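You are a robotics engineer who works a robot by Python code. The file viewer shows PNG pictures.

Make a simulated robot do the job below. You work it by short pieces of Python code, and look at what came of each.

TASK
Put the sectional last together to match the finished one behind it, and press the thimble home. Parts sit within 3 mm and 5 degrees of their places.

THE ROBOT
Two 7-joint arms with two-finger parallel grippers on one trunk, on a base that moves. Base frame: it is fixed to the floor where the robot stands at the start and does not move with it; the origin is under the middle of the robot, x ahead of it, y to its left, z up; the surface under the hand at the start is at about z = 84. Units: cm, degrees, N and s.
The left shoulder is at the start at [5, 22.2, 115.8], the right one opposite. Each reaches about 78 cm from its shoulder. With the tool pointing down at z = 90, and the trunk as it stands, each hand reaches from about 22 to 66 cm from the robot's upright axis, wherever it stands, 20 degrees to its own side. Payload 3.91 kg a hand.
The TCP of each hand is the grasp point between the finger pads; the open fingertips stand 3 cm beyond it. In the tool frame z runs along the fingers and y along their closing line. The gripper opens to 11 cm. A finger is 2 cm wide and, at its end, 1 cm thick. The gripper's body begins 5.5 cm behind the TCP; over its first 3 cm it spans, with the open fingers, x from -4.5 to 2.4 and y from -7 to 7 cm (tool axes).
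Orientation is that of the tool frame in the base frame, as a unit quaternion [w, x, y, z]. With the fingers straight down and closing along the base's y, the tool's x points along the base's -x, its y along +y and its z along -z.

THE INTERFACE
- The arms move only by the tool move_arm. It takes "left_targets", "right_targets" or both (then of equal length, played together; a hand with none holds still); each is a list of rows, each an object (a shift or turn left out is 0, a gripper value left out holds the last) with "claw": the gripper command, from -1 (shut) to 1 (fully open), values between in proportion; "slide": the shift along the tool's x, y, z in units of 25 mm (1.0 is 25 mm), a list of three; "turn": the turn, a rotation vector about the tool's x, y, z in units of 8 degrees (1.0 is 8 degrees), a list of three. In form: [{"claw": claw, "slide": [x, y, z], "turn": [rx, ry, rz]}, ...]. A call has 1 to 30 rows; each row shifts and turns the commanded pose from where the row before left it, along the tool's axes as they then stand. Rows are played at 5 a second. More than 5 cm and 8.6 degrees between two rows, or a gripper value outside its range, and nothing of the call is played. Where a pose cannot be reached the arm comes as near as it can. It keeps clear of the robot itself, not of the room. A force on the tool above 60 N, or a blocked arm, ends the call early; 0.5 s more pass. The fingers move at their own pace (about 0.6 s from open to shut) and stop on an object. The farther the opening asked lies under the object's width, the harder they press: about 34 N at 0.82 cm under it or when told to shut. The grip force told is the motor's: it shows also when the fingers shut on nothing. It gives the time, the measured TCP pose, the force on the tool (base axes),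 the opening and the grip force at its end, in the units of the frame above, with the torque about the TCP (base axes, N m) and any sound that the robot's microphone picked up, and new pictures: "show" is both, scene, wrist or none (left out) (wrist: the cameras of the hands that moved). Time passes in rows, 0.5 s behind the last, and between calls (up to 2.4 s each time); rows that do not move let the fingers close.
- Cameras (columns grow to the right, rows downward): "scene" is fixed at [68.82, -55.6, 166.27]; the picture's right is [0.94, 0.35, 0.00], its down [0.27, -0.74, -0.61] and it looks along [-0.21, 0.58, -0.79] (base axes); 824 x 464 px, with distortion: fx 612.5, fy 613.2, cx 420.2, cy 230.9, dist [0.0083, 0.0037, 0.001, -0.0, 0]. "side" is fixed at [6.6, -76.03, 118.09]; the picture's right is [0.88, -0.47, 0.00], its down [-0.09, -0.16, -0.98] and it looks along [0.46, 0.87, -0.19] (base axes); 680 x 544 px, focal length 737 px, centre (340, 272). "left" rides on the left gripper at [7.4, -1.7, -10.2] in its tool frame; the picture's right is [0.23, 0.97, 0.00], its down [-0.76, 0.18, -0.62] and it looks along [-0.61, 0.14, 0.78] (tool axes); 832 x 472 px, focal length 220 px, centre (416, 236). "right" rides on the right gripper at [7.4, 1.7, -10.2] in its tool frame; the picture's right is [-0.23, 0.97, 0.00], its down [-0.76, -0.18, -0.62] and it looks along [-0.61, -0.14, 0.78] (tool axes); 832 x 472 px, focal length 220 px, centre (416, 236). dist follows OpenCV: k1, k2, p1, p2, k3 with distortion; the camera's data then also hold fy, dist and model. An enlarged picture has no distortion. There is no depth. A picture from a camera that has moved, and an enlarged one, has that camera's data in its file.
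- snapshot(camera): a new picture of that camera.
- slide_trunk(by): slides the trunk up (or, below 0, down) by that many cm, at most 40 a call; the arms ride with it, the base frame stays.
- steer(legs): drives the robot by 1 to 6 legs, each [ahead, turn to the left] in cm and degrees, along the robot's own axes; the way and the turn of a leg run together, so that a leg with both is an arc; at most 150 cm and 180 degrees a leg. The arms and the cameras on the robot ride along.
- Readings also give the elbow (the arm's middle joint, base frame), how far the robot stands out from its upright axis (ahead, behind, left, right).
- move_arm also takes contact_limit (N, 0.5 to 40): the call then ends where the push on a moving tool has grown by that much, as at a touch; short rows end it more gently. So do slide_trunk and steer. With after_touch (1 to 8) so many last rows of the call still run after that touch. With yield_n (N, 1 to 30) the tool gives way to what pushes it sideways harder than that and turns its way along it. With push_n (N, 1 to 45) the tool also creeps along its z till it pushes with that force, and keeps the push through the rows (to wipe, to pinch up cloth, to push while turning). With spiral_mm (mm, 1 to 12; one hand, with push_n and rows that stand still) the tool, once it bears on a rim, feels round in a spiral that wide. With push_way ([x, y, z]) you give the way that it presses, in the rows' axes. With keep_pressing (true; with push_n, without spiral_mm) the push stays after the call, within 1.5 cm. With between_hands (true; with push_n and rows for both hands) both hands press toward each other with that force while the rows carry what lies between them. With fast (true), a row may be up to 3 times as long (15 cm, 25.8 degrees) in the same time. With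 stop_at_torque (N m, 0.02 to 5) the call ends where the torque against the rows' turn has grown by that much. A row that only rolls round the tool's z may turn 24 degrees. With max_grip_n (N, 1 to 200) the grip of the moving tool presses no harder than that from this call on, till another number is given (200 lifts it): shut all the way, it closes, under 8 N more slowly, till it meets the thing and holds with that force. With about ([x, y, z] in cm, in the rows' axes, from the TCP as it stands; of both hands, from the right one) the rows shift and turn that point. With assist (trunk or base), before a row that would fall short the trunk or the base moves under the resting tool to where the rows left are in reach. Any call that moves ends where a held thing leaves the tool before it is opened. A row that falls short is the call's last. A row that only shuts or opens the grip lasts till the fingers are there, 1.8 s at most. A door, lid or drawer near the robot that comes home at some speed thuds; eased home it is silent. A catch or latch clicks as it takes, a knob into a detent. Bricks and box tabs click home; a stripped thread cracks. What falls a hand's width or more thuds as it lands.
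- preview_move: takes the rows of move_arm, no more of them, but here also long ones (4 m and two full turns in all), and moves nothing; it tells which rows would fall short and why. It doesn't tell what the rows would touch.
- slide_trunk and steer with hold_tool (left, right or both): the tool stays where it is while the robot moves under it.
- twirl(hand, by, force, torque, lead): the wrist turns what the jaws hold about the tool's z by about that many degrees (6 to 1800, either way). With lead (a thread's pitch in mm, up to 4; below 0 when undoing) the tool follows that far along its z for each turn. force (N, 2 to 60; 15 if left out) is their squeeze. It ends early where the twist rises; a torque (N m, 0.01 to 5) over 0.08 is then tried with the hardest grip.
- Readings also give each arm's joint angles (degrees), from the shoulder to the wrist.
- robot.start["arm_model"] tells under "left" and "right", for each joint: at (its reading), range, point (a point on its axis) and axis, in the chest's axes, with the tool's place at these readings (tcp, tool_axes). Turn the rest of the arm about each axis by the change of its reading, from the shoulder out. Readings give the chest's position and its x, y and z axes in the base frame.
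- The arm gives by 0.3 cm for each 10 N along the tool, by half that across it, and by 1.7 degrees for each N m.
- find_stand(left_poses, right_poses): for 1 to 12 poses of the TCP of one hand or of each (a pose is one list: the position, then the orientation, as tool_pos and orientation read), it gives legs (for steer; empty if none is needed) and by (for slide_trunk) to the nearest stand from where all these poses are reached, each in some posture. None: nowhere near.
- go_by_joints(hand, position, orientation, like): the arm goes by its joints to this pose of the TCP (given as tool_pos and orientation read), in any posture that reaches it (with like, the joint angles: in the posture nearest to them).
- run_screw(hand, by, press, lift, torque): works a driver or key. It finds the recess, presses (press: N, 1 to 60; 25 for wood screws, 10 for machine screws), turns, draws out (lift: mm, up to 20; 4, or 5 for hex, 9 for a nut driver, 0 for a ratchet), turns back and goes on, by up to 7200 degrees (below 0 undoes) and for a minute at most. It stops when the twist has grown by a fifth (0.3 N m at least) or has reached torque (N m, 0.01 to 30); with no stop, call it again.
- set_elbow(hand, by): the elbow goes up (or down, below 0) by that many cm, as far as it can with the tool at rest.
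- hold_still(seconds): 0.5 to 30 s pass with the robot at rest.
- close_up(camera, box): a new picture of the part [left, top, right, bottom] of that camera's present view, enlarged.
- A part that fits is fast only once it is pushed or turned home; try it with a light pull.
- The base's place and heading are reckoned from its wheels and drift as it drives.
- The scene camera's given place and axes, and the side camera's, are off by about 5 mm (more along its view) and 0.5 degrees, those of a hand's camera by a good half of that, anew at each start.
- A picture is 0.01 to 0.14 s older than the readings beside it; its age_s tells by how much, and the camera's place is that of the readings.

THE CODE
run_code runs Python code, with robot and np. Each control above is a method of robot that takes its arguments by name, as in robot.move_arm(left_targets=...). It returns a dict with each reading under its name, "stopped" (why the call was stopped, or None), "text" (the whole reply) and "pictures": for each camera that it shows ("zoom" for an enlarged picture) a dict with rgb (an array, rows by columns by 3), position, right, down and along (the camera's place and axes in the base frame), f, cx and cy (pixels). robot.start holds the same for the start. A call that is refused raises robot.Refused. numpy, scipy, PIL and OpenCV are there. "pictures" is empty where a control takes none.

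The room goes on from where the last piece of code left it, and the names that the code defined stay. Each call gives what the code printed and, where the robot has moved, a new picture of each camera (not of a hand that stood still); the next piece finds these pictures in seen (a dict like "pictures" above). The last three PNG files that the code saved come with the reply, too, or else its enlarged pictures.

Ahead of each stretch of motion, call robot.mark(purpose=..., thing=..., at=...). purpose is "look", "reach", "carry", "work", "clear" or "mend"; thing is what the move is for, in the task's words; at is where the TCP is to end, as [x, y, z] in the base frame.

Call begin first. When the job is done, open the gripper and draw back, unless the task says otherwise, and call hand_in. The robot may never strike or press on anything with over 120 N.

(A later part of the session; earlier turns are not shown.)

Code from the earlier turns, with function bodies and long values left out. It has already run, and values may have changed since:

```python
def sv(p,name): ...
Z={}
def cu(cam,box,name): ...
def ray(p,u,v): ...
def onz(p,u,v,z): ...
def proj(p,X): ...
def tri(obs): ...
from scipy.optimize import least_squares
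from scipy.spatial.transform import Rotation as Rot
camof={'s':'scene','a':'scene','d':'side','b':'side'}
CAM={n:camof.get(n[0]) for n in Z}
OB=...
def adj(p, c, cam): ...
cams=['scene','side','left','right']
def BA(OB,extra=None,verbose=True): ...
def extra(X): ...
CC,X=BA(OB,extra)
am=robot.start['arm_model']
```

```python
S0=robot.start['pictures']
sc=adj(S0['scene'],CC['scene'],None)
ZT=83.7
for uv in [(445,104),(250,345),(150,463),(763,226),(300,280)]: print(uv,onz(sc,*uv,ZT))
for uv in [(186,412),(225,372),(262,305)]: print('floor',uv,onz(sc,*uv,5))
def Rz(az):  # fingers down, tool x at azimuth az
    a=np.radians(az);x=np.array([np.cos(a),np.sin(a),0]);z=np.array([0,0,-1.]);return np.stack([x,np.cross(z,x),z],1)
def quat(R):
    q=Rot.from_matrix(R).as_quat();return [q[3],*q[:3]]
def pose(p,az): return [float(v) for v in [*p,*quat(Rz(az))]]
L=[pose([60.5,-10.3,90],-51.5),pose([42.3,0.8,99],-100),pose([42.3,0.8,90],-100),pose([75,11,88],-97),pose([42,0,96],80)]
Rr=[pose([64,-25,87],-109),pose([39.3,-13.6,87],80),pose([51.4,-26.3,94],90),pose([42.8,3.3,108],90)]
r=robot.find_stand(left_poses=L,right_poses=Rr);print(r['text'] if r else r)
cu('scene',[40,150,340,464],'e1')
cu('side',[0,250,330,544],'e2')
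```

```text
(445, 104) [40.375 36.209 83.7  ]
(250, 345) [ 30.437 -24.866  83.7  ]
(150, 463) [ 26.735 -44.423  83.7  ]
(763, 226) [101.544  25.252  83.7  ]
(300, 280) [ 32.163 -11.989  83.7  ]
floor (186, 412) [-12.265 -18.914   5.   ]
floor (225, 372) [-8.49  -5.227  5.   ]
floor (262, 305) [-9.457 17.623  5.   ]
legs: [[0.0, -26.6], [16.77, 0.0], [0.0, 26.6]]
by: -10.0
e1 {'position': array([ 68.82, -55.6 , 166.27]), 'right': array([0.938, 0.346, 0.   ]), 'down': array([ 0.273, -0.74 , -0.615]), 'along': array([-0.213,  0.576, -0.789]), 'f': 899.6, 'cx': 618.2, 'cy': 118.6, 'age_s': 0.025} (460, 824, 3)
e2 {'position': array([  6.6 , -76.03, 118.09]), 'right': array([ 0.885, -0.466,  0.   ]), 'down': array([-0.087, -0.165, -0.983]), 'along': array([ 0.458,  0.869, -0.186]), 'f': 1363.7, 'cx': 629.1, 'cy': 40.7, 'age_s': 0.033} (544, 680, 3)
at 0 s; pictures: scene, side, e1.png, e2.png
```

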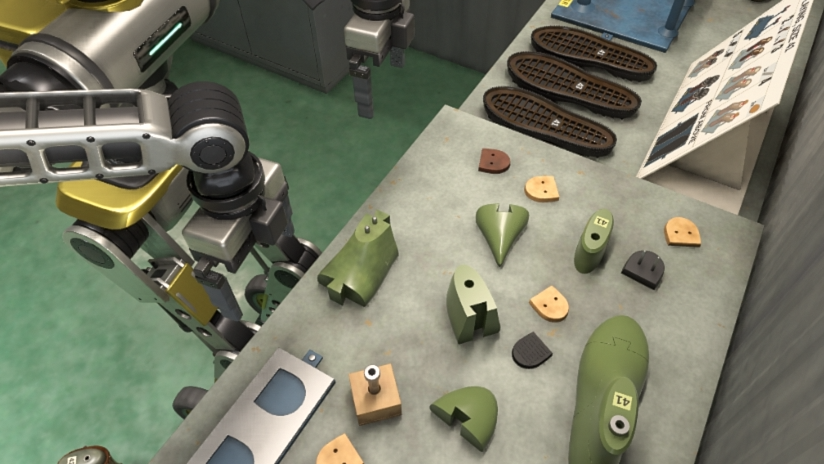

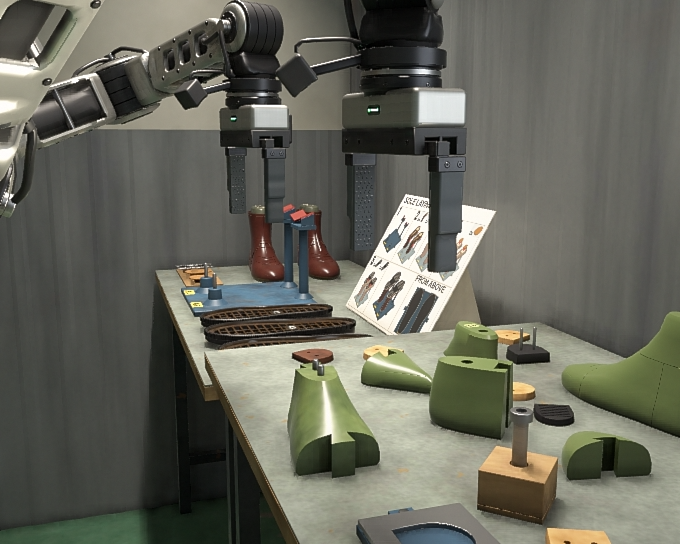

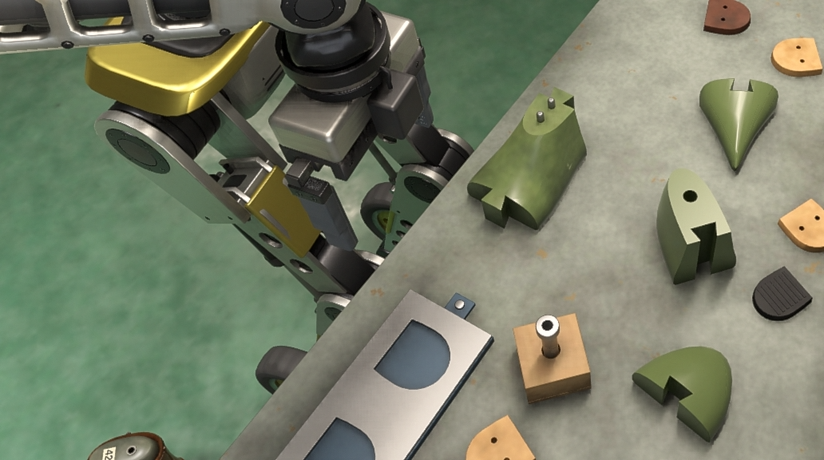

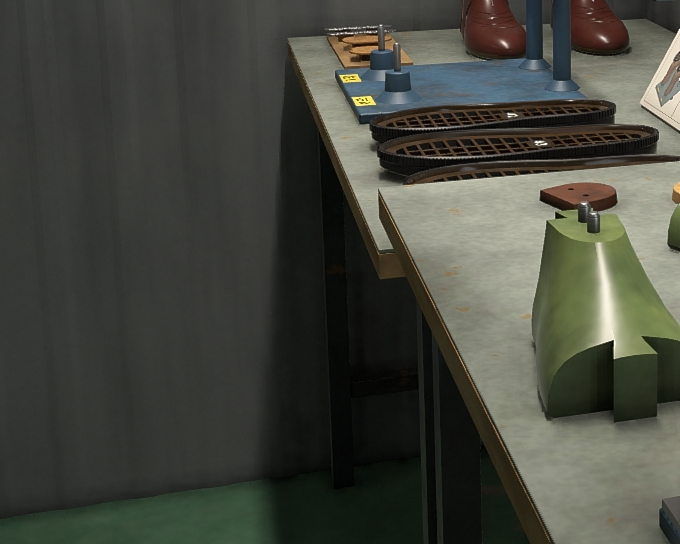

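```python
class Arm:
    def __init__(s,h):
        m=am[h];s.q0=np.array(m['at']);s.lim=np.array(m['range']);s.p=np.array(m['point']);s.a=np.array(m['axis']);s.a/=np.linalg.norm(s.a,axis=1)[:,None]
        s.t=np.array(m['tcp']);s.R=np.array(m['tool_axes']).T
    def fk(s,q):
        R=np.eye(3);t=np.zeros(3);P=[];A=[]
        for i in range(7):
            P.append(R@s.p[i]+t);A.append(R@s.a[i])
            Ri=Rot.from_rotvec(s.a[i]*np.radians(q[i]-s.q0[i])).as_matrix()
            t=R@(s.p[i]-Ri@s.p[i])+t;R=R@Ri
        return R@s.t+t,R@s.R,np.array(P),np.array(A)
    def ik(s,p,R,q,it=40,center=0.0):
        q=np.array(q,float)
        for _ in range(it):
            t,Rc,P,A=s.fk(q);e=np.r_[p-t,20*Rot.from_matrix(R@Rc.T).as_rotvec()]
            if np.linalg.norm(e)<0.02:break
            J=np.r_[np.cross(A,t-P).T,20*A.T]
            m=np.minimum(q-s.lim[:,0],s.lim[:,1]-q);w=np.clip(m/25,0.02,1)
            dq=np.degrees(w*(J.T@np.linalg.solve((J*w)@J.T+0.5*np.eye(6),e)))
            dq*=min(1,15/np.abs(dq).max());q=np.clip(q+dq,s.lim[:,0]+.5,s.lim[:,1]-.5)
        return q,np.linalg.norm(e),P[3]
ARM={h:Arm(h) for h in ['left','right']}
def simpath(h,stand,wps,q=None,n=12):
    x,y,hd,zc=stand;Rb=Rot.from_euler('z',hd,degrees=True).as_matrix();o=np.array([x,y,zc])
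    A=ARM[h];q=A.q0 if q is None else q
    t,R,_,_=A.fk(q);p0=Rb@t+o;az0=180+hd
    for p,az in wps:
        worst=0
        for k in range(1,n+1):
            pp=p0+(np.array(p)-p0)*k/n;a=az0+(az-az0)*k/n
            q,e,el=A.ik(Rb.T@(pp-o),Rb.T@Rz(a),q);worst=max(worst,e)
        print(h,p,az,'err %.2f'%worst,q.round(),(Rb@el+o).round())
        p0=np.array(p,float);az0=az
LW=[([60.5,-10.3,99],308.5),([60.5,-10.3,90],308.5),([42.3,0.8,99],260),([42.3,0.8,90],260),([42.3,0.8,100],260),([75,11,98],263),([75,11,88],263),([42,0,100],440),([42,0,96],440)]
RW=[([64,-25,95],71),([64,-25,87],71),([39.3,-13.6,93],-100),([39.3,-13.6,87],-100),([51.4,-26.3,100],0),([51.4,-26.3,94],0),([42.8,3.3,108],0)]
for st in [(13,-1.5,-14,113),(16,0,0,113)]:
    print(st);simpath('left',st,LW);simpath('right',st,RW)
```

```text
(13, -1.5, -14, 113)
left [60.5, -10.3, 99] 308.5 err 0.00 [ 105.   14. -103.   80.  -74.   84.   25.] [ 52.  17. 120.]
left [60.5, -10.3, 90] 308.5 err 0.01 [  97.   13. -108.   80.  -80.   75.   27.] [ 53.  17. 116.]
left [42.3, 0.8, 99] 260 err 0.00 [112.  35. -99. 134. -74.  81.  10.] [ 50.  28. 122.]
left [42.3, 0.8, 90] 260 err 0.01 [ 101.   33. -110.  134.  -93.   73.   14.] [ 52.  27. 117.]
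left [42.3, 0.8, 100] 260 err 0.02 [113.  36. -98. 133. -72.  81.   9.] [ 50.  28. 123.]
left [75, 11, 98] 263 err 0.00 [ 101.   35. -104.   61.  -78.   88.  -58.] [ 51.  28. 118.]
left [75, 11, 88] 263 err 0.01 [  91.   34. -106.   60.  -81.   77.  -58.] [ 52.  27. 113.]
left [42, 0, 100] 440 err 0.02 [ 148.   19. -131.  132.  -50.   50.  171.] [ 41.  23. 137.]
left [42, 0, 96] 440 err 0.02 [ 147.   11. -138.  134.  -51.   38.  172.] [ 41.  19. 137.]
right [64, -25, 95] 71 err 13.80 [-66. 146.  61.  73. -66.  73. -39.] [ 32. -45. 123.]
right [64, -25, 87] 71 err 17.45 [-66. 146.  52.  75. -65.  60. -38.] [ 32. -45. 123.]
right [39.3, -13.6, 93] -100 err 15.39 [-66. 146.  67. 130. -81.  66. 172.] [ 32. -44. 123.]
right [39.3, -13.6, 87] -100 err 9.07 [-66. 146.  59. 129. -91.  60. 172.] [ 32. -45. 123.]
right [51.4, -26.3, 100] 0 err 7.21 [-65. 143.  69. 103. -72.  81.  47.] [ 31. -46. 123.]
right [51.4, -26.3, 94] 0 err 0.01 [-66. 145.  59. 105. -74.  69.  47.] [ 32. -45. 123.]
right [42.8, 3.3, 108] 0 err 22.17 [-57. 146.  88. 109. -59.  79.  91.] [ 31. -44. 125.]
(16, 0, 0, 113)
left [60.5, -10.3, 99] 308.5 err 0.00 [ 105.   -8. -101.   66.  -71.   84.   19.] [ 49.  16. 120.]
left [60.5, -10.3, 90] 308.5 err 0.01 [  96.   -9. -108.   66.  -76.   76.   21.] [ 50.  16. 116.]
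left [42.3, 0.8, 99] 260 err 0.00 [112.  16. -97. 125. -73.  78.   6.] [ 48.  29. 123.]
left [42.3, 0.8, 90] 260 err 0.01 [ 103.   13. -109.  125.  -89.   70.   10.] [ 50.  27. 119.]
left [42.3, 0.8, 100] 260 err 0.02 [113.  16. -96. 125. -71.  79.   5.] [ 48.  29. 124.]
left [75, 11, 98] 263 err 0.01 [  99.   11. -102.   47.  -76.   89.  -62.] [ 50.  26. 117.]
left [75, 11, 88] 263 err 0.01 [  90.   10. -105.   46.  -80.   79.  -62.] [ 51.  26. 112.]
left [42, 0, 100] 440 err 0.02 [ 139.    7. -116.  124.  -51.   54.  172.] [ 41.  24. 135.]
left [42, 0, 96] 440 err 0.01 [ 140.    0. -124.  125.  -52.   43.  172.] [ 41.  21. 135.]
right [64, -25, 95] 71 err 0.02 [-51. 146.  32.  93. -55.  60. -37.] [ 42. -38. 128.]
right [64, -25, 87] 71 err 0.02 [-63. 146.  34.  92. -63.  52. -34.] [ 44. -38. 123.]
right [39.3, -13.6, 93] -100 err 6.61 [-35. 146.  34. 144. -72.  37. 172.] [ 37. -38. 133.]
right [39.3, -13.6, 87] -100 err 11.31 [-66. 142.  52. 144. -99.  62. 172.] [ 44. -39. 122.]
right [51.4, -26.3, 100] 0 err 6.78 [-62. 113.  70. 123. -77.  89.  55.] [ 33. -49. 119.]
right [51.4, -26.3, 94] 0 err 0.01 [-64. 114.  60. 125. -85.  79.  56.] [ 34. -49. 118.]
right [42.8, 3.3, 108] 0 err 12.59 [-56. 146.  87. 117. -58.  81. 101.] [ 44. -37. 125.]
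at 0 s; pictures: none, as the robot has not moved
```

```python
def A_(n): return adj(Z[n],CC[CAM[n]],None)
def loc(P,o,az):
    a=np.radians(az);d=np.asarray(P)-o;return np.array([d[0]*np.cos(a)+d[1]*np.sin(a),-d[0]*np.sin(a)+d[1]*np.cos(a),P[2]-ZT])
def ang(a,b): d=b-a;return np.degrees(np.arctan2(d[1],d[0]))
oh=(X['H2']+X['H5'])/2;azh=ang(X['H1'],X['H6'])+90;print('heel',oh,azh,ang(X['H3'],X['H4'])+90)
for k in ['H1','H2','H3','H4','H5','H6','Hh','H7']:print(k,loc(X[k],oh,azh))
for uv in [(345,285),(325,205),(305,135),(298,90),(305,50),(325,28),(350,25),(385,36),(420,70),(460,130),(500,200)]:print('top',loc(onz(A_('s_h'),*uv,91.52),oh,azh))
for uv in [(318,450),(285,365),(262,280),(257,220),(262,180),(550,370)]:print('wide',loc(onz(A_('s_h'),*uv,85.0),oh,azh))
ot=(X['T1b']+X['T4b']+X['T1']+X['T4'])/4
e1=onz(A_('d_t'),117,421,ZT);e2=onz(A_('d_t'),581,392,ZT);azt=ang(e1,e2)+90;print('toe',ot,azt,ang(X['T2'],X['T3'])+90,ang(onz(A_('s_t'),212,197,ZT),onz(A_('s_t'),511,435,ZT))+90)
for k in ['T1','T2','T3','T4','T1b','T4b']:print(k,loc(X[k],ot,azt))
for uv in [(202,168),(245,128),(290,100),(355,70),(420,54),(480,49),(530,57),(562,74),(590,108),(606,185),(600,260),(580,335),(550,385),(520,428)]:print('toe outline',loc(onz(A_('s_t'),*uv,85.2),ot,azt))
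a=np.radians(azt);n=np.array([np.cos(a),np.sin(a),0])
for uv in [(117,421),(100,400),(103,335),(120,290),(150,250),(200,216),(581,392),(598,372),(601,315),(588,260),(555,218)]:
    o,d=ray(A_('d_t'),*uv);print('face',loc(o+d*((ot-o)@n)/(d@n),ot,azt))
oc=X['Ch'];azc=83.1
for uv in [(398,282),(360,250),(353,205),(375,130),(420,70),(463,49),(500,65),(511,110),(495,180),(450,255)]:print('cone top',loc(onz(A_('s_c'),*uv,89.38),oc,azc))
for uv in [(350,424),(310,405),(291,345),(300,285),(390,410),(430,370)]:print('cone base',loc(onz(A_('s_c'),*uv,ZT),oc,azc))
print(loc(onz(A_('d_c'),138,262,ZT+.3),oc,azc))
ob=(X['E']+X['F'])/2;azb=80.05
for k in ['A','B','C','D','E','F','G','H','I','J','Gb','Hb','P1','P2']:print(k,loc(X[k],ob,azb))
for uv in [(290,172),(262,232),(265,285),(290,313),(340,324),(390,312),(450,270)]:print('body top',loc(onz(A_('s_bt'),*uv,91.52),ob,azb))
```

```text
heel [ 61.995 -12.187  91.526] 128.20588259926555 128.30492790408675
H1 [0.003 2.187 7.818]
H2 [0.007 0.862 7.815]
H3 [1.504 1.288 7.825]
H4 [ 1.509 -1.321  7.8  ]
H5 [-0.007 -0.862  7.837]
H6 [ 0.003 -2.293  7.813]
Hh [ 4.982 -0.017  7.82 ]
H7 [0.004 3.04  0.029]
top [0.781 2.564 7.82 ]
top [3.201 2.223 7.82 ]
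top [5.408 1.977 7.82 ]
top [6.814 1.666 7.82 ]
top [7.976 1.042 7.82 ]
top [8.487 0.274 7.82 ]
top [ 8.369 -0.41   7.82 ]
top [ 7.733 -1.19   7.82 ]
top [ 6.4   -1.695  7.82 ]
top [ 4.275 -2.014  7.82 ]
top [ 1.919 -2.209  7.82 ]
wide [-0.38   3.399  1.3  ]
wide [2.343 3.37  1.3  ]
wide [5.076 3.073 1.3  ]
wide [6.965 2.552 1.3  ]
wide [8.178 1.97  1.3  ]
wide [-0.067 -3.531  1.3  ]
toe [ 63.141 -26.552  85.752] 69.72544131716138 70.13019725125474 70.59881233841061
T1 [-0.035  0.889  4.145]
T2 [1.487 1.31  3.668]
T3 [ 1.506 -1.299  3.673]
T4 [ 0.004 -0.86   4.08 ]
T1b [ 0.025  0.847 -0.019]
T4b [ 0.005 -0.876  0.   ]
toe outline [-0.12   4.455  1.5  ]
toe outline [1.272 4.311 1.5  ]
toe outline [2.484 3.943 1.5  ]
toe outline [4.054 3.244 1.5  ]
toe outline [5.364 2.322 1.5  ]
toe outline [6.384 1.318 1.5  ]
toe outline [6.991 0.297 1.5  ]
toe outline [ 7.141 -0.53   1.5  ]
toe outline [ 6.892 -1.528  1.5  ]
toe outline [ 5.626 -2.911  1.5  ]
toe outline [ 4.106 -3.849  1.5  ]
toe outline [ 2.42  -4.522  1.5  ]
toe outline [ 1.078 -4.679  1.5  ]
toe outline [-0.119 -4.74   1.5  ]
face [0.    4.145 0.01 ]
face [0.    4.474 0.416]
face [0.    4.49  1.603]
face [0.    4.234 2.405]
face [0.    3.741 3.1  ]
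face [0.    2.883 3.665]
face [ 0.    -4.305  0.01 ]
face [ 0.    -4.59   0.364]
face [-0.    -4.559  1.421]
face [ 0.    -4.235  2.453]
face [ 0.    -3.565  3.261]
cone top [-2.554 -0.353  5.68 ]
cone top [-1.984  0.891  5.68 ]
cone top [-0.591  1.535  5.68 ]
cone top [2.22  1.801 5.68 ]
cone top [4.889 1.331 5.68 ]
cone top [6.192 0.474 5.68 ]
cone top [ 6.096 -0.63   5.68 ]
cone top [ 4.643 -1.372  5.68 ]
cone top [ 2.025 -1.684  5.68 ]
cone top [-1.036 -1.335  5.68 ]
cone base [-3.38  -0.522  0.   ]
cone base [-3.274  0.682  0.   ]
cone base [-1.538  1.817  0.   ]
cone base [0.611 2.26  0.   ]
cone base [-2.411 -1.38   0.   ]
cone base [-0.571 -1.977  0.   ]
[7.67  2.352 0.3  ]
A [-0.019  2.194  7.821]
B [-0.029 -2.294  7.829]
C [1.477 1.252 7.822]
D [ 1.496 -1.238  7.813]
E [0.018 0.812 7.814]
F [-0.018 -0.812  7.85 ]
G [-12.378   1.612   3.683]
H [-12.39   -0.874   3.716]
I [-10.858   1.19    4.137]
J [-10.888  -0.435   4.196]
Gb [-12.376   1.634  -0.003]
Hb [-12.381  -0.859  -0.004]
P1 [-3.049  0.023  9.057]
P2 [-0.924  0.026  9.026]
body top [-2.145  2.15   7.82 ]
body top [-3.713  1.783  7.82 ]
body top [-4.795  0.986  7.82 ]
body top [-5.126  0.168  7.82 ]
body top [-4.856 -0.84   7.82 ]
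body top [-4.109 -1.537  7.82 ]
body top [-2.625 -2.006  7.82 ]
at 0 s; pictures: none, as the robot has not moved
```

```python
st=(13,-1.6,-14,115.7)
LW=[([59.7,-9.2,99],308.2),([59.7,-9.2,89.5],308.2),([59.7,-9.2,99],308.2),([42.5,2.1,99],260),([42.5,2.1,89.5],260),([42.5,2.1,100],260),([75,10.3,98],443),([75,10.3,87.3],443),([42.4,1,100],260),([42.4,1,95],260)]
simpath('left',st,LW)
def allik(h,stand,p,az,n=40):
    x,y,hd,zc=stand;Rb=Rot.from_euler('z',hd,degrees=True).as_matrix();o=np.array([x,y,zc]);A=ARM[h];out=[]
    rng=np.random.default_rng(0)
    for i in range(n):
        q,e,el=A.ik(Rb.T@(np.array(p)-o),Rb.T@Rz(az),rng.uniform(A.lim[:,0],A.lim[:,1]),it=80)
        if e<.05: out.append((np.minimum(q-A.lim[:,0],A.lim[:,1]-q).min(),q.round(),(Rb@el+o).round()))
    out.sort(key=lambda t:-t[0]);return out
for p,az in [([63.6,-25.4,87],-110),([40,-13.6,87],80)]:
    print(p,az)
    for o in allik('right',st,p,az)[:8]:print(o)
```

```text
left [59.7, -9.2, 99] 308.2 err 0.00 [ 103.   17. -104.   85.  -77.   82.   27.] [ 52.  18. 122.]
left [59.7, -9.2, 89.5] 308.2 err 0.01 [  94.   15. -109.   83.  -84.   73.   28.] [ 53.  18. 117.]
left [59.7, -9.2, 99] 308.2 err 0.01 [ 103.   17. -104.   85.  -77.   82.   27.] [ 52.  18. 122.]
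left [42.5, 2.1, 99] 260 err 0.02 [ 108.   38. -102.  136.  -81.   80.   10.] [ 50.  30. 123.]
left [42.5, 2.1, 89.5] 260 err 0.02 [  96.   36. -113.  134. -101.   73.   13.] [ 52.  28. 117.]
left [42.5, 2.1, 100] 260 err 0.02 [ 109.   39. -100.  136.  -79.   81.    9.] [ 50.  30. 123.]
left [75, 10.3, 98] 443 err 0.00 [ 103.   33. -114.   61.  -72.   81.  122.] [ 52.  27. 121.]
left [75, 10.3, 87.3] 443 err 0.01 [  92.   31. -116.   57.  -75.   70.  121.] [ 52.  26. 116.]
left [42.4, 1, 100] 260 err 0.00 [ 111.   36. -102.  135.  -78.   78.   10.] [ 50.  28. 124.]
left [42.4, 1, 95] 260 err 0.00 [ 105.   34. -109.  135.  -88.   74.   12.] [ 51.  27. 122.]
[63.6, -25.4, 87] -110
(np.float64(13.846926555265995), array([  59.,   11.,  -50.,   63., -132.,  101.,  132.]), array([ 37., -35., 102.]))
(np.float64(6.5750541775909), array([  52.,    2.,  -29.,   63., -155.,  108.,  122.]), array([ 36., -30.,  99.]))
(np.float64(4.773283533219043), array([  50.,   -2.,  -21.,   63.,   15., -110.,  -63.]), array([ 36., -28.,  98.]))
(np.float64(4.267967130643115), array([  51.,   -0.,  -25.,   63., -160.,  109.,  120.]), array([ 36., -29.,  98.]))
(np.float64(1.5973826726227287), array([ 105.,    5., -145.,   63.,  136.,  -54.,  -49.]), array([ 40., -33., 122.]))
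(np.float64(1.1482626935916684), array([ 48., -22.,  12.,  63., 155., 109.,  96.]), array([ 36., -19.,  99.]))
(np.float64(0.962698300379973), array([ 48., -22.,  13.,  63., 155., 108.,  95.]), array([ 36., -19.,  99.]))
(np.float64(0.5045242603309532), array([ 105.,    4., -146.,   63.,  -43.,   54.,  130.]), array([ 41., -33., 122.]))
[40, -13.6, 87] 80
(np.float64(9.9398508216116), array([ 118.,    5., -137.,  124.,  -87.,   39.,   11.]), array([ 38., -32., 128.]))
(np.float64(7.627828819312043), array([ 120.,    2., -139.,  124.,  -84.,   35.,   11.]), array([ 38., -30., 129.]))
(np.float64(3.974739549650934), array([ 124.,   -3., -143.,  124.,  -79.,   29.,    9.]), array([ 38., -28., 131.]))
(np.float64(3.266013595750337), array([  45.,   23.,  -68.,  124., -125.,  112.,   -8.]), array([ 30., -39.,  96.]))
(np.float64(1.7553450685441447), array([  43.,   22.,  -66.,  124., -126.,  113.,   -9.]), array([ 30., -38.,  96.]))
(np.float64(1.6198480025267088), array([  43.,   22.,  -66.,  124., -127.,  113.,   -9.]), array([ 30., -38.,  96.]))
(np.float64(1.2918402435638114), array([  43.,   22.,  -66.,  124., -127.,  114.,  -10.]), array([ 29., -38.,  96.]))
(np.float64(0.7436228771000799), array([  42.,   22.,  -65.,  124.,   53., -114.,  170.]), array([ 29., -38.,  95.]))
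at 0 s; pictures: none, as the robot has not moved
```

```python
robot.mark(purpose='reach',thing='heel section of the last',at=[53.3,-2.6,111.1])
r=robot.steer(legs=[[13.1,-14]]);print(r['text']);last=r
```

```text
time: 1.6
left_tool_pos: [52.93, -3.14, 111.16]
left_orientation: [0.0, 0.128, 0.992, 0.0]
left_ft_force: [-0.2, 0.7, -1.1]
left_torque: [0.04, 0.01, -0.01]
left_gripper_width: 11.01
left_finger_force: 0.0
left_joint angles: [108.7, 30.5, -85.2, 102.9, -70.8, 100.0, -105.1]
left_elbow: [50.69, 25.14, 124.53]
right_tool_pos: [43.1, -36.0, 111.2]
right_orientation: [0.0, 0.129, 0.992, 0.001]
right_ft_force: [-0.6, 0.8, 0.8]
right_torque: [0.06, -0.02, 0.02]
right_gripper_width: 11.0
right_finger_force: 0.1
right_joint angles: [-24.2, 135.6, 33.8, 110.9, -51.0, 77.3, -140.4]
right_elbow: [16.77, -46.47, 134.96]
trunk travel left (down, up): [-40.0, 8.2]
robot x, y, heading: [12.46, -1.48, -15.0]
stands out: [43.9, 29.3, 41.4, 49.7]
chest position: [12.66, -1.64, 115.91]
chest axes: [[0.9665, -0.2568, -0.0003], [0.2568, 0.9665, 0.0002], [0.0003, -0.0003, 1.0]]
at 2 s; pictures: scene, right, left, side
```

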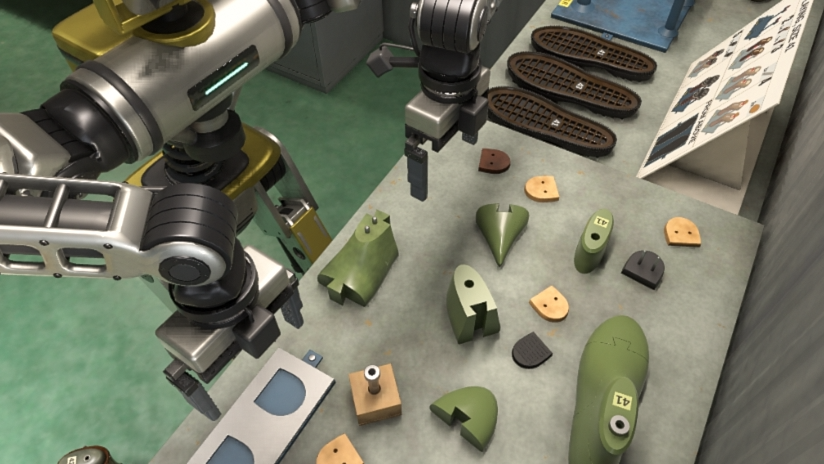

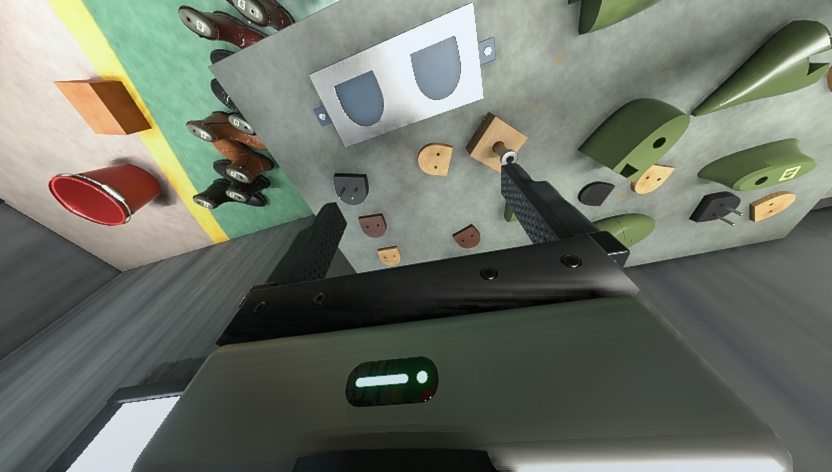

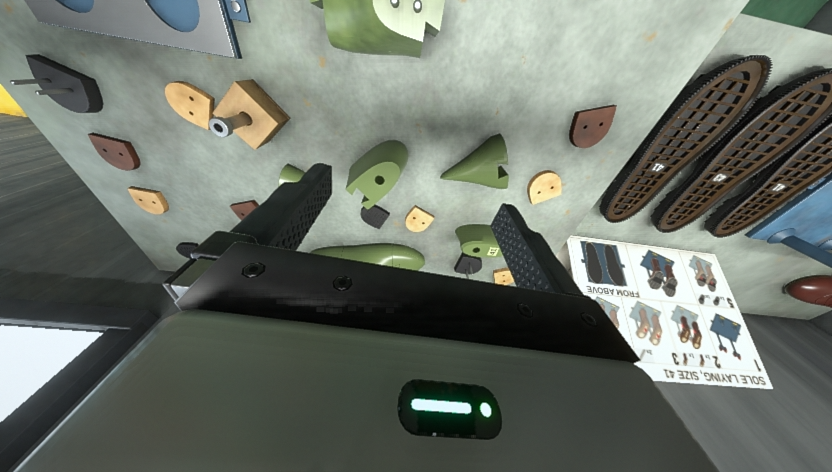

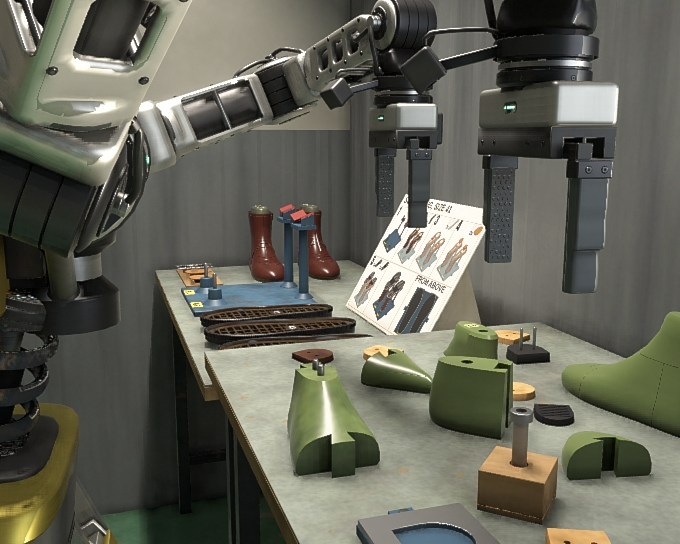

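```python
def cu(cam,box,name,save=True):
    r=robot.close_up(camera=cam,box=[int(round(b)) for b in box]); p=r['pictures']['zoom']; Z[name]=p; CAM[name]=cam
    if save: sv(p,name+'.png')
    return p
def predict(name,keys):
    p=A_(name);H,W=p['rgb'].shape[:2]
    for k in keys:
        uv=proj(p,X[k])
        if 0<uv[0]<W and 0<uv[1]<H: print(name,k,uv.round(1))
cu('left',[330,132,470,212],'l1');predict('l1',X)
cu('left',[180,70,320,155],'l2');predict('l2',X)
cu('right',[570,95,830,215],'r1');predict('r1',X)
```

```text
l1 H1 [101.4 340.8]
l1 H2 [142.3 377. ]
l1 H3 [168.3 331.3]
l1 H4 [245.3 401.6]
l1 H5 [192.6 422.8]
l1 H6 [233.3 458.1]
l1 Hh [303.6 285.6]
l1 H7 [144.  199.5]
l2 Th [252.6 330.9]
l2 K1 [341.2  74.9]
l2 K2 [579.3 307.1]
l2 K3 [450.5 450.5]
l2 K4 [218.6 251.1]
r1 H1 [144.6 282. ]
r1 H2 [165.2 293.6]
r1 H3 [191.2 259.2]
r1 H4 [230.9 282.8]
r1 H5 [191.4 309. ]
r1 H6 [212.4 320.7]
r1 Hh [294.7 194.5]
r1 H7 [ 28.1 218.2]
r1 Ch [625.9 314.1]
r1 L1 [755.  264.2]
r1 L2 [728.  303.3]
r1 L3 [681.7 315.4]
r1 L4 [707.6 276.6]
at 2 s; pictures: l1.png, l2.png, r1.png
```

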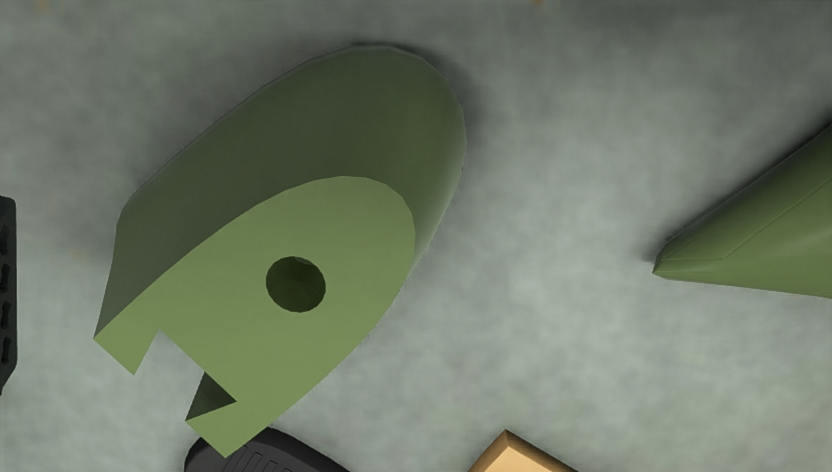

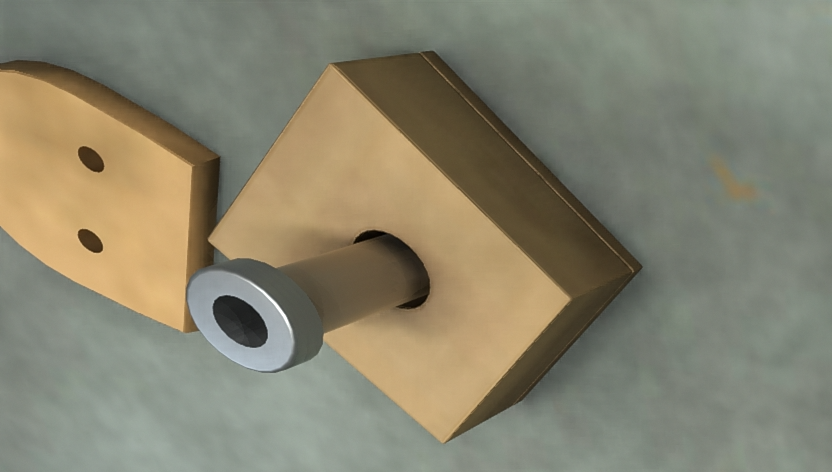

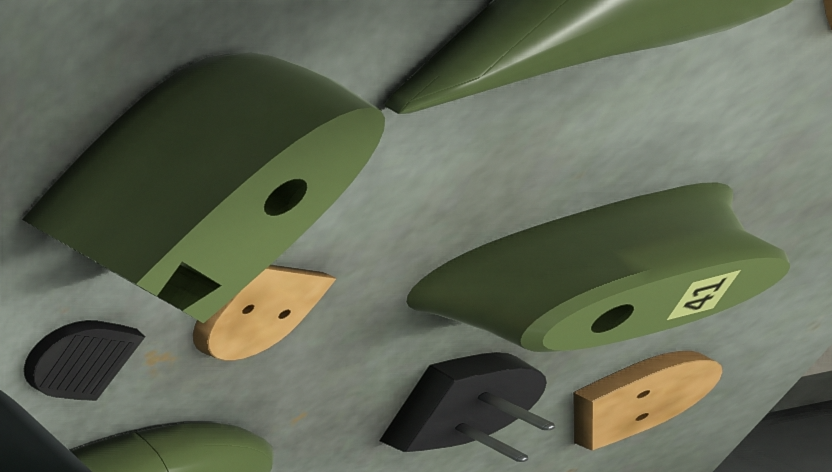

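```python
def add(name,d):
    for k,uv in d.items(): OB.setdefault(k,{})[name]=uv
add('l1',dict(H1=(93,338.5),H2=(134.5,375.5),H3=(160,329.5),H4=(237,402),H5=(185,420.5),H6=(225,458),Hh=(295.7,284.3)))
add('l2',dict(Th=(240,321),K1=(331,64),K2=(570,299),K3=(443,443),K4=(208,240)))
add('r1',dict(H1=(136.5,284),H3=(182,262),H4=(221,285),H6=(203,323),Hh=(285.5,197),H7=(23,219),Ch=(612.5,318),L1=(741,270),L2=(715,308),L3=(668,320),L4=(694,281)))
GRP={n:('L0' if n=='c2' else 'R0') for n in ['c1','c2','c3']};GRP.update(l1='L1',l2='L1',r1='R1')
GG={}
def wshift(p,g):
    Rw=Rot.from_rotvec(g[3:6]).as_matrix();q=dict(p);q['position']=p['position']+g[:3]
    for k in ['right','down','along']:q[k]=Rw@p[k]
    return q
def odo(p,o):
    Rw=Rot.from_rotvec([0,0,o[2]]).as_matrix();q=dict(p);q['position']=Rw@p['position']+[o[0],o[1],0]
    for k in ['right','down','along']:q[k]=Rw@p[k]
    return q
def camfull(n,C,G,O):
    p=adj(Z[n],C[CAM[n]],None);g=GRP.get(n)
    if g in G:p=wshift(p,G[g])
    if CAM[n] in('scene','side') or g in('L0','R0'):p=odo(p,O)
    return p
def BA2(OB,extra=None,show=()):
    keys=list(OB);names=sorted(set(n for k in keys for n in OB[k]));gs=sorted(set(GRP[n] for n in names if n in GRP))
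    X0=np.array([X[k] if k in X else tri([(A_(n),*uv) for n,uv in OB[k].items()])[0] for k in keys])
    sig=np.r_[np.array([[.4,.4,.7]+[np.radians(.4)]*3]*2+[[.2,.2,.3]+[np.radians(.25)]*3]*2).ravel(),[.5,.5,np.radians(.5)],np.tile([.04]*3+[np.radians(.08)]*3,len(gs))]
    npar=len(sig)
    idx={n:([i for i,k in enumerate(keys) if n in OB[k]],np.array([OB[k][n] for k in keys if n in OB[k]],float)) for n in names}
    def un(v): return dict(zip(cams,v[:24].reshape(4,6))),dict(zip(gs,v[27:npar].reshape(-1,6))),v[24:27],v[npar:].reshape(-1,3)
    def f(v):
        C,G,O,P=un(v);r=[v[:npar]/sig]
        for n in names: r.append((proj(camfull(n,C,G,O),P[idx[n][0]])-idx[n][1]).ravel())
        if extra:r.append(extra(dict(zip(keys,P))))
        return np.concatenate(r)
    s=least_squares(f,np.r_[np.zeros(npar),X0.ravel()],loss='soft_l1',f_scale=2,x_scale='jac',max_nfev=30)
    C,G,O,P=un(s.x);P=dict(zip(keys,P))
    for n in cams:print(n,C[n][:3],np.degrees(C[n][3:]))
    print('odo',O[:2],np.degrees(O[2]))
    for g in gs:print(g,G[g][:3],np.degrees(G[g][3:]))
    for k in keys:
        e={n:round(float(np.linalg.norm(proj(camfull(n,C,G,O),P[k])-uv)),1) for n,uv in OB[k].items()}
        if k in show or max(e.values())>2.5:print(k,P[k],e)
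    return C,G,O,P
ODO=np.zeros(3)
def A_(n): return camfull(n,CC,GG,ODO)
CC,GG,ODO,X=BA2(OB,extra,show=['P1','P2','C','D','Gb','H2','H5','Hh','T1b','Ch','Th'])
def Rq(q): return Rot.from_quat([q[1],q[2],q[3],q[0]]).as_matrix()
def cur(h,r=None):
    r=r or last;return np.array(r[h+'_tool_pos'],float),Rq(r[h+'_orientation'])
def azof(R): return np.degrees(np.arctan2(R[1,0],R[0,0]))
def rows_from(p,R,poses):
    rows=[]
    for P,Q,c in poses:
        d=dict(slide=[float(v) for v in R.T@(P-p)/2.5],turn=[float(v) for v in np.degrees(Rot.from_matrix(R.T@Q).as_rotvec())/8])
        if c is not None:d['claw']=float(c)
        rows.append(d);p,R=P,Q
    return rows
def claw(w): return w/11*2-1
def sm(t): t=np.clip(t,0,1);return t*t*(3-2*t)
oh=(X['H2']+X['H5'])/2;azh=(ang(X['H1'],X['H6'])+ang(X['H3'],X['H4']))/2+90
def u(az): return np.array([np.cos(np.radians(az)),np.sin(np.radians(az)),0])
print(oh,azh)
```

```text
scene [-0.047  0.056 -0.331] [-0.263  0.047  0.024]
side [-0.223  0.08   0.196] [ 0.292 -0.097 -0.014]
left [-0.039 -0.028  0.177] [-0.162 -0.096 -0.257]
right [ 0.029  0.062 -0.144] [ 0.045 -0.171 -0.147]
odo [0.023 0.112] -0.3598232980633256
L0 [-0.01   0.007  0.004] [ 0.009  0.013 -0.017]
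L1 [ 0.009 -0.011 -0.007] [-0.036 -0.025  0.03 ]
R0 [ 0.012 -0.007 -0.002] [-0.036  0.013 -0.006]
R1 [-0.009  0.01   0.006] [ 0.013 -0.007  0.007]
P1 [41.347 -4.793 92.881] {'s_bt': 0.8, 'd_bt': 0.7, 'c1': 0.9, 'c2': 0.7}
P2 [41.721 -2.708 92.855] {'s_bt': 0.6, 'd_bt': 1.0, 'c1': 2.0, 'c2': 0.6}
B [44.159 -2.245 91.664] {'s_bt': 1.9, 'd_bt': 3.3, 'c1': 1.6, 'c2': 0.6}
C [40.945 -0.134 91.658] {'s_bt': 0.4, 'd_bt': 0.4, 'c1': 0.4, 'c2': 0.5}
D [43.394 -0.558 91.65 ] {'s_bt': 0.6, 'd_bt': 0.5, 'c1': 0.8, 'c2': 1.2}
Gb [ 38.106 -13.67   83.821] {'s_bf': 0.8, 'b1': 0.6, 'c1': 0.6}
H2 [ 61.251 -12.965  91.646] {'s_h': 0.5, 'd_h': 0.3, 'l1': 0.3}
H5 [ 62.607 -11.917  91.664] {'s_h': 0.1, 'd_h': 0.9, 'l1': 0.9}
Hh [58.879 -8.517 91.659] {'s_h': 0.4, 'd_h': 0.2, 'l1': 0.3, 'r1': 0.3}
T1b [ 62.213 -26.476  83.803] {'s_t': 0.4, 'd_t': 0.6}
Ch [74.691  8.003 89.534] {'s_c': 0.5, 'd_c': 0.2, 'r1': 0.6}
Th [ 51.232 -26.479  93.076] {'s_th': 0.2, 'd_th': 0.2, 'c3': 0.6, 'l2': 0.1}
[ 61.929 -12.441  91.655] 127.81792668468104
at 2 s; pictures: none, as the robot has not moved
```

```python
ZT=83.82
def path(p0,az0,p1,az1,n,c0=None,c1=None,txy=(0,1),tz=(0,1),ta=(0,1),R0=None,lin=True):
    out=[]
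    for k in range(1,n+1):
        t=k/n;g=lambda w:np.clip((t-w[0])/(w[1]-w[0]),0,1)
        P=np.r_[p0[:2]+(p1[:2]-p0[:2])*sm(g(txy)),p0[2]+(p1[2]-p0[2])*sm(g(tz))]
        out.append((P,Rz(az0+(az1-az0)*g(ta)),None if c1 is None else c0+(c1-c0)*min(1,t*1.5)))
    return out
p0,R0=cur('left');az0=azof(R0)%360
gh=oh+3.7*u(azh)-0.07*u(azh+90);gh[2]=88.8
ps=path(p0,az0,gh,azh+180,25,1,claw(9),txy=(0,.68),tz=(.2,1),ta=(0,.72))
for P,Q,c in ps[12::2]:print(P,azof(Q))
rows=rows_from(p0,R0,ps)
pv=robot.preview_move(left_targets=rows);print(pv['text'])
```

```text
[ 58.765  -8.588 103.289] -91.77170814989282
[59.456 -9.233 99.98 ] -75.93585421606329
[59.716 -9.475 96.671] -60.10000028223376
[59.716 -9.475 93.63 ] -52.18207331531898
[59.716 -9.475 91.125] -52.18207331531898
[59.716 -9.475 89.426] -52.18207331531898
[59.716 -9.475 88.8  ] -52.18207331531898
every row is in reach
at 2 s; pictures: scene, side
```

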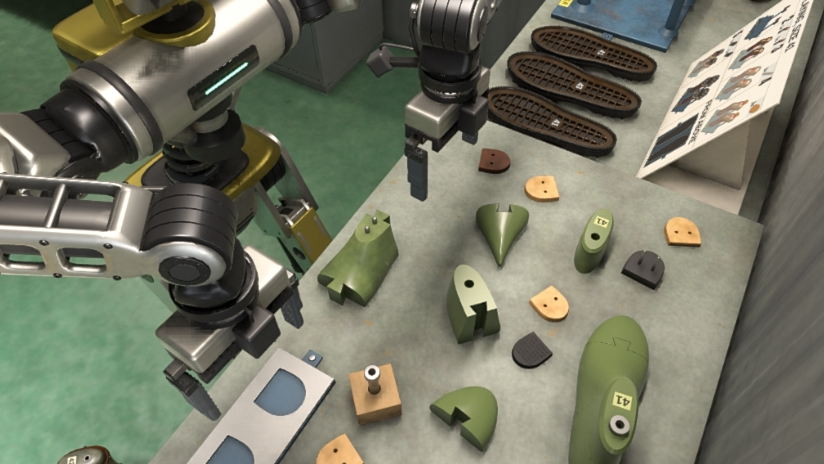

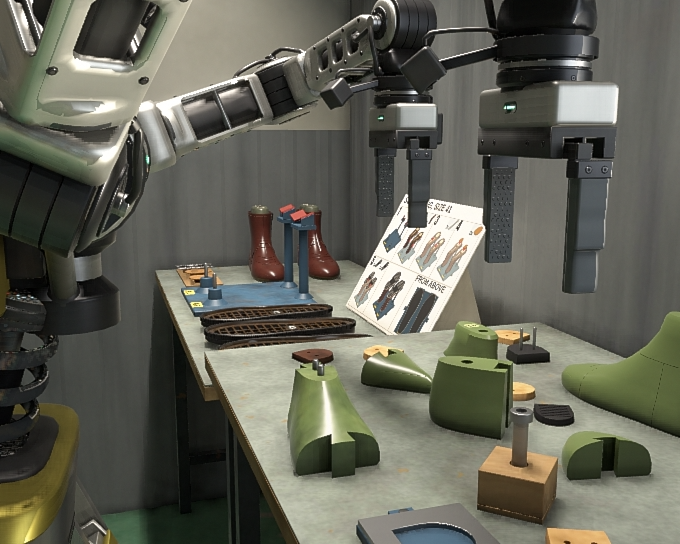

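```python
CMD={}
def brief(r,h):
    p,R=cur(h,r);print('t',r['time'],'stop',r['stopped'],h,p,'az %.2f'%azof(R),'zaxis',R[:,2],'F',r[h+'_ft_force'],'T',r[h+'_torque'],'w',r[h+'_gripper_width'],r[h+'_finger_force'],r[h+'_joint angles'])
    for l in r['text'].split('\n'):
        if not any(l.startswith(s) for s in ['time','left_','right_','trunk tr','robot x','stands','chest']):print('  >',l)
robot.mark(purpose='reach',thing='heel section of the last',at=[float(v) for v in gh])
r=robot.move_arm(left_targets=rows);last=r;brief(r,'left');CMD['left']=ps[-1][:2];print(r['chest position'])
cu('left',[270,40,570,260],'l3');predict('l3',X)
```

```text
t 7.2 stop None left [59.8  -9.57 88.78] az -52.46 zaxis [-0.003 -0.001 -1.   ] F [-0.3, 0.9, 0.7] T [0.02, 0.03, -0.05] w 9.0 0.0 [93.8, 15.1, -111.5, 81.6, -82.8, 70.2, 27.0]
  > left joints allow a turn about the tool's z of: [200.0, -160.0]
[12.74, -1.61, 115.96]
l3 H1 [586.4 373.7]
l3 H2 [516.7 359.5]
l3 H3 [510.  427.6]
l3 H4 [379.7 402.9]
l3 H5 [422.6 340.2]
l3 H6 [339.5 322.2]
l3 H7 [537.  242.3]
at 7 s; pictures: scene, left, side, l3.png
```

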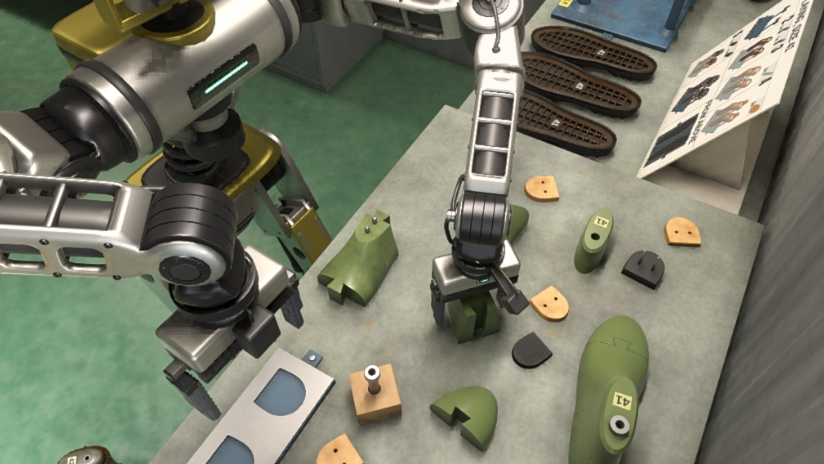

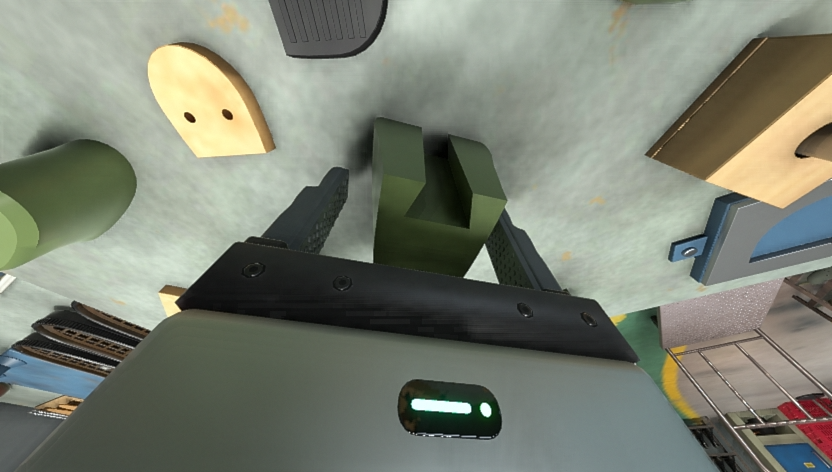

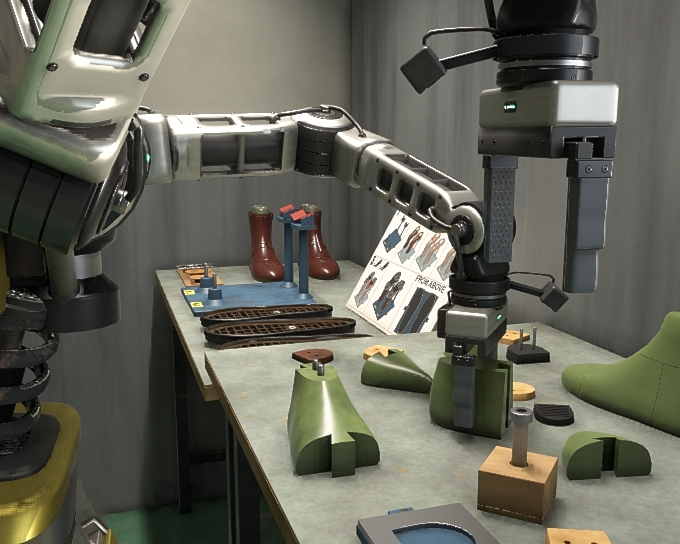

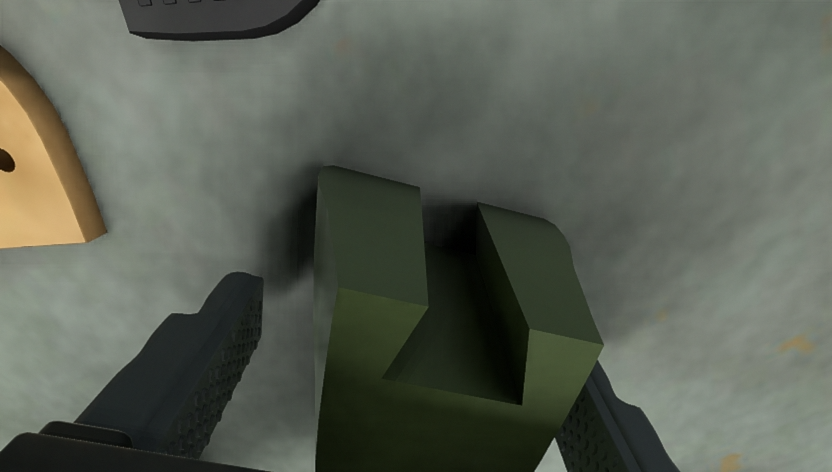

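```python
cu('left',[630,20,832,215],'l4');predict('l4',X)
cu('left',[350,105,520,240],'l5');predict('l5',X)
```

```text
l4 H1 [ 27.1 470. ]
l4 K2 [485.9 413.9]
l5 H1 [641.4 381.7]
l5 H2 [527.7 358.5]
l5 H3 [516.9 469.6]
l5 H4 [304.5 429.3]
l5 H5 [374.4 327.1]
l5 H6 [239.  297.8]
l5 H7 [560.7 167.5]
at 7 s; pictures: l4.png, l5.png
```

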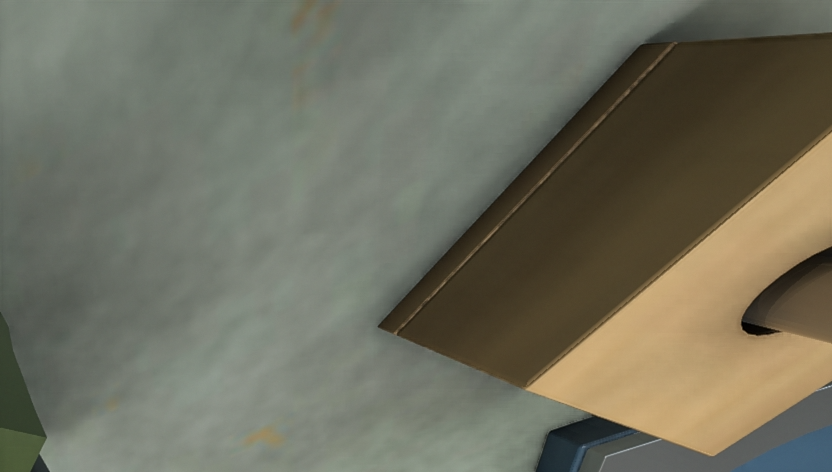

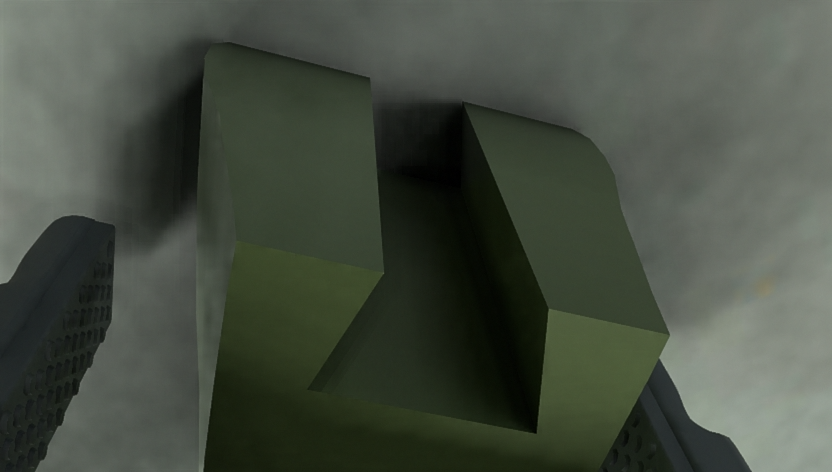

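```python
add('l5',dict(H1=(669,334.5),H2=(548.5,308.5),H3=(537,433.5),H4=(308,388.5),H5=(384,272.5),H6=(237,241),H5b=(370,77.5),H2b=(464,102)))
add('s_h',dict(H5b=(456,416),H2b=(398,433.5)))
add('l4',dict(K2=(526,389),K1=(713,456)))
GRP.update(l3='L2',l4='L2',l5='L2')
def extra(X):
    top=np.array([X[k][2] for k in ['A','B','C','D','H1','H2','H3','H4','H5','H6','Hh']])
    bot=np.array([X[k][2] for k in ['Gb','Hb','T1b','T4b','H2b','H5b']])
    return np.r_[(top-top.mean())/.03,(bot-bot.mean())/.03]
CC,GG,ODO,X=BA2(OB,extra,show=['P1','P2','C','D','Gb','H2','H5','H2b','H5b','Hh','T1b','Ch','Th','K1','K2'])
oh=(X['H2']+X['H5'])/2;azh=(ang(X['H1'],X['H6'])+ang(X['H3'],X['H4']))/2+90
print(oh,azh,loc(cur('left')[0],oh,azh))
```

```text
scene [ 0.154  0.075 -0.205] [-0.348  0.078  0.129]
side [-0.1    0.048  0.5  ] [ 0.256  0.031 -0.021]
left [-0.094  0.105  0.522] [-0.267 -0.386 -0.259]
right [0.116 0.222 0.087] [-0.013 -0.279 -0.073]
odo [0.062 0.004] -0.36864587704110047
L0 [-0.015  0.003  0.004] [ 0.009  0.026 -0.031]
L1 [ 0.012 -0.012  0.008] [-0.036 -0.033  0.015]
L2 [-0.008  0.004 -0.016] [ 0.024 -0.002  0.015]
R0 [ 0.014 -0.004 -0.004] [-0.032  0.023 -0.003]
R1 [-0.004  0.008  0.008] [ 0.003 -0.02  -0.007]
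P1 [41.7   -4.981 92.871] {'s_bt': 0.8, 'd_bt': 0.7, 'c1': 0.9, 'c2': 0.5}
P2 [42.079 -2.902 92.843] {'s_bt': 0.6, 'd_bt': 1.0, 'c1': 2.0, 'c2': 0.5}
B [44.51  -2.451 91.659] {'s_bt': 1.8, 'd_bt': 3.3, 'c1': 1.6, 'c2': 0.6}
C [41.31  -0.338 91.651] {'s_bt': 0.4, 'd_bt': 0.5, 'c1': 0.3, 'c2': 0.5}
D [43.752 -0.767 91.644] {'s_bt': 0.6, 'd_bt': 0.4, 'c1': 0.8, 'c2': 1.2}
Gb [ 38.448 -13.839  83.846] {'s_bf': 0.8, 'b1': 0.6, 'c1': 0.5}
H2 [ 61.543 -13.171  91.643] {'s_h': 0.4, 'd_h': 0.4, 'l1': 0.3, 'l5': 0.2}
H5 [ 62.899 -12.131  91.66 ] {'s_h': 0.3, 'd_h': 1.0, 'l1': 1.0, 'l5': 0.2}
Hh [59.183 -8.728 91.655] {'s_h': 0.3, 'd_h': 0.3, 'l1': 0.2, 'r1': 0.2}
T1b [ 62.471 -26.657  83.834] {'s_t': 0.3, 'd_t': 0.4}
Ch [74.984  7.696 89.531] {'s_c': 0.5, 'd_c': 0.2, 'r1': 0.6}
Th [ 51.514 -26.623  93.079] {'s_th': 0.2, 'd_th': 0.1, 'c3': 0.7, 'l2': 0.3}
K1 [ 47.388 -25.873  87.792] {'s_th': 0.2, 'd_th': 0.1, 'c3': 0.7, 'l2': 0.3, 'l4': 0.4}
K2 [ 52.293 -22.491  87.806] {'s_th': 0.5, 'd_th': 0.2, 'c3': 0.6, 'l2': 0.7, 'l4': 0.4}
H5b [ 62.918 -12.12   83.857] {'l5': 0.4, 's_h': 0.9}
H2b [ 61.545 -13.176  83.861] {'l5': 0.5, 's_h': 0.8}
[ 62.221 -12.651  91.651] 127.82590049745171 [3.918 0.023 4.96 ]
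at 7 s; pictures: none, as the robot has not moved
```

```python
r=robot.move_arm(left_targets=[dict(claw=-1)]);last=r;brief(r,'left')
cu('left',[350,105,520,240],'l6');GRP['l6']='L2';predict('l6',['H1','H2','H3','H4','H5','H6','H2b','H5b'])
```

```text
t 8.2 stop None left [59.64 -9.58 88.76] az -52.46 zaxis [ 0.002 -0.001 -1.   ] F [0.3, 0.0, 0.3] T [-0.01, 0.1, 0.0] w 6.3 34.1 [94.0, 15.2, -111.7, 82.1, -83.1, 70.1, 27.4]
  > left joints allow a turn about the tool's z of: [200.0, -160.0]
l6 H1 [667.  315.1]
l6 H2 [544.1 288.3]
l6 H3 [532.8 417.1]
l6 H4 [301.2 370.7]
l6 H5 [376.8 251.3]
l6 H6 [227.9 218.5]
l6 H2b [461.6  90.2]
l6 H5b [367.1  65.9]
at 8 s; pictures: scene, left, side, l6.png
```

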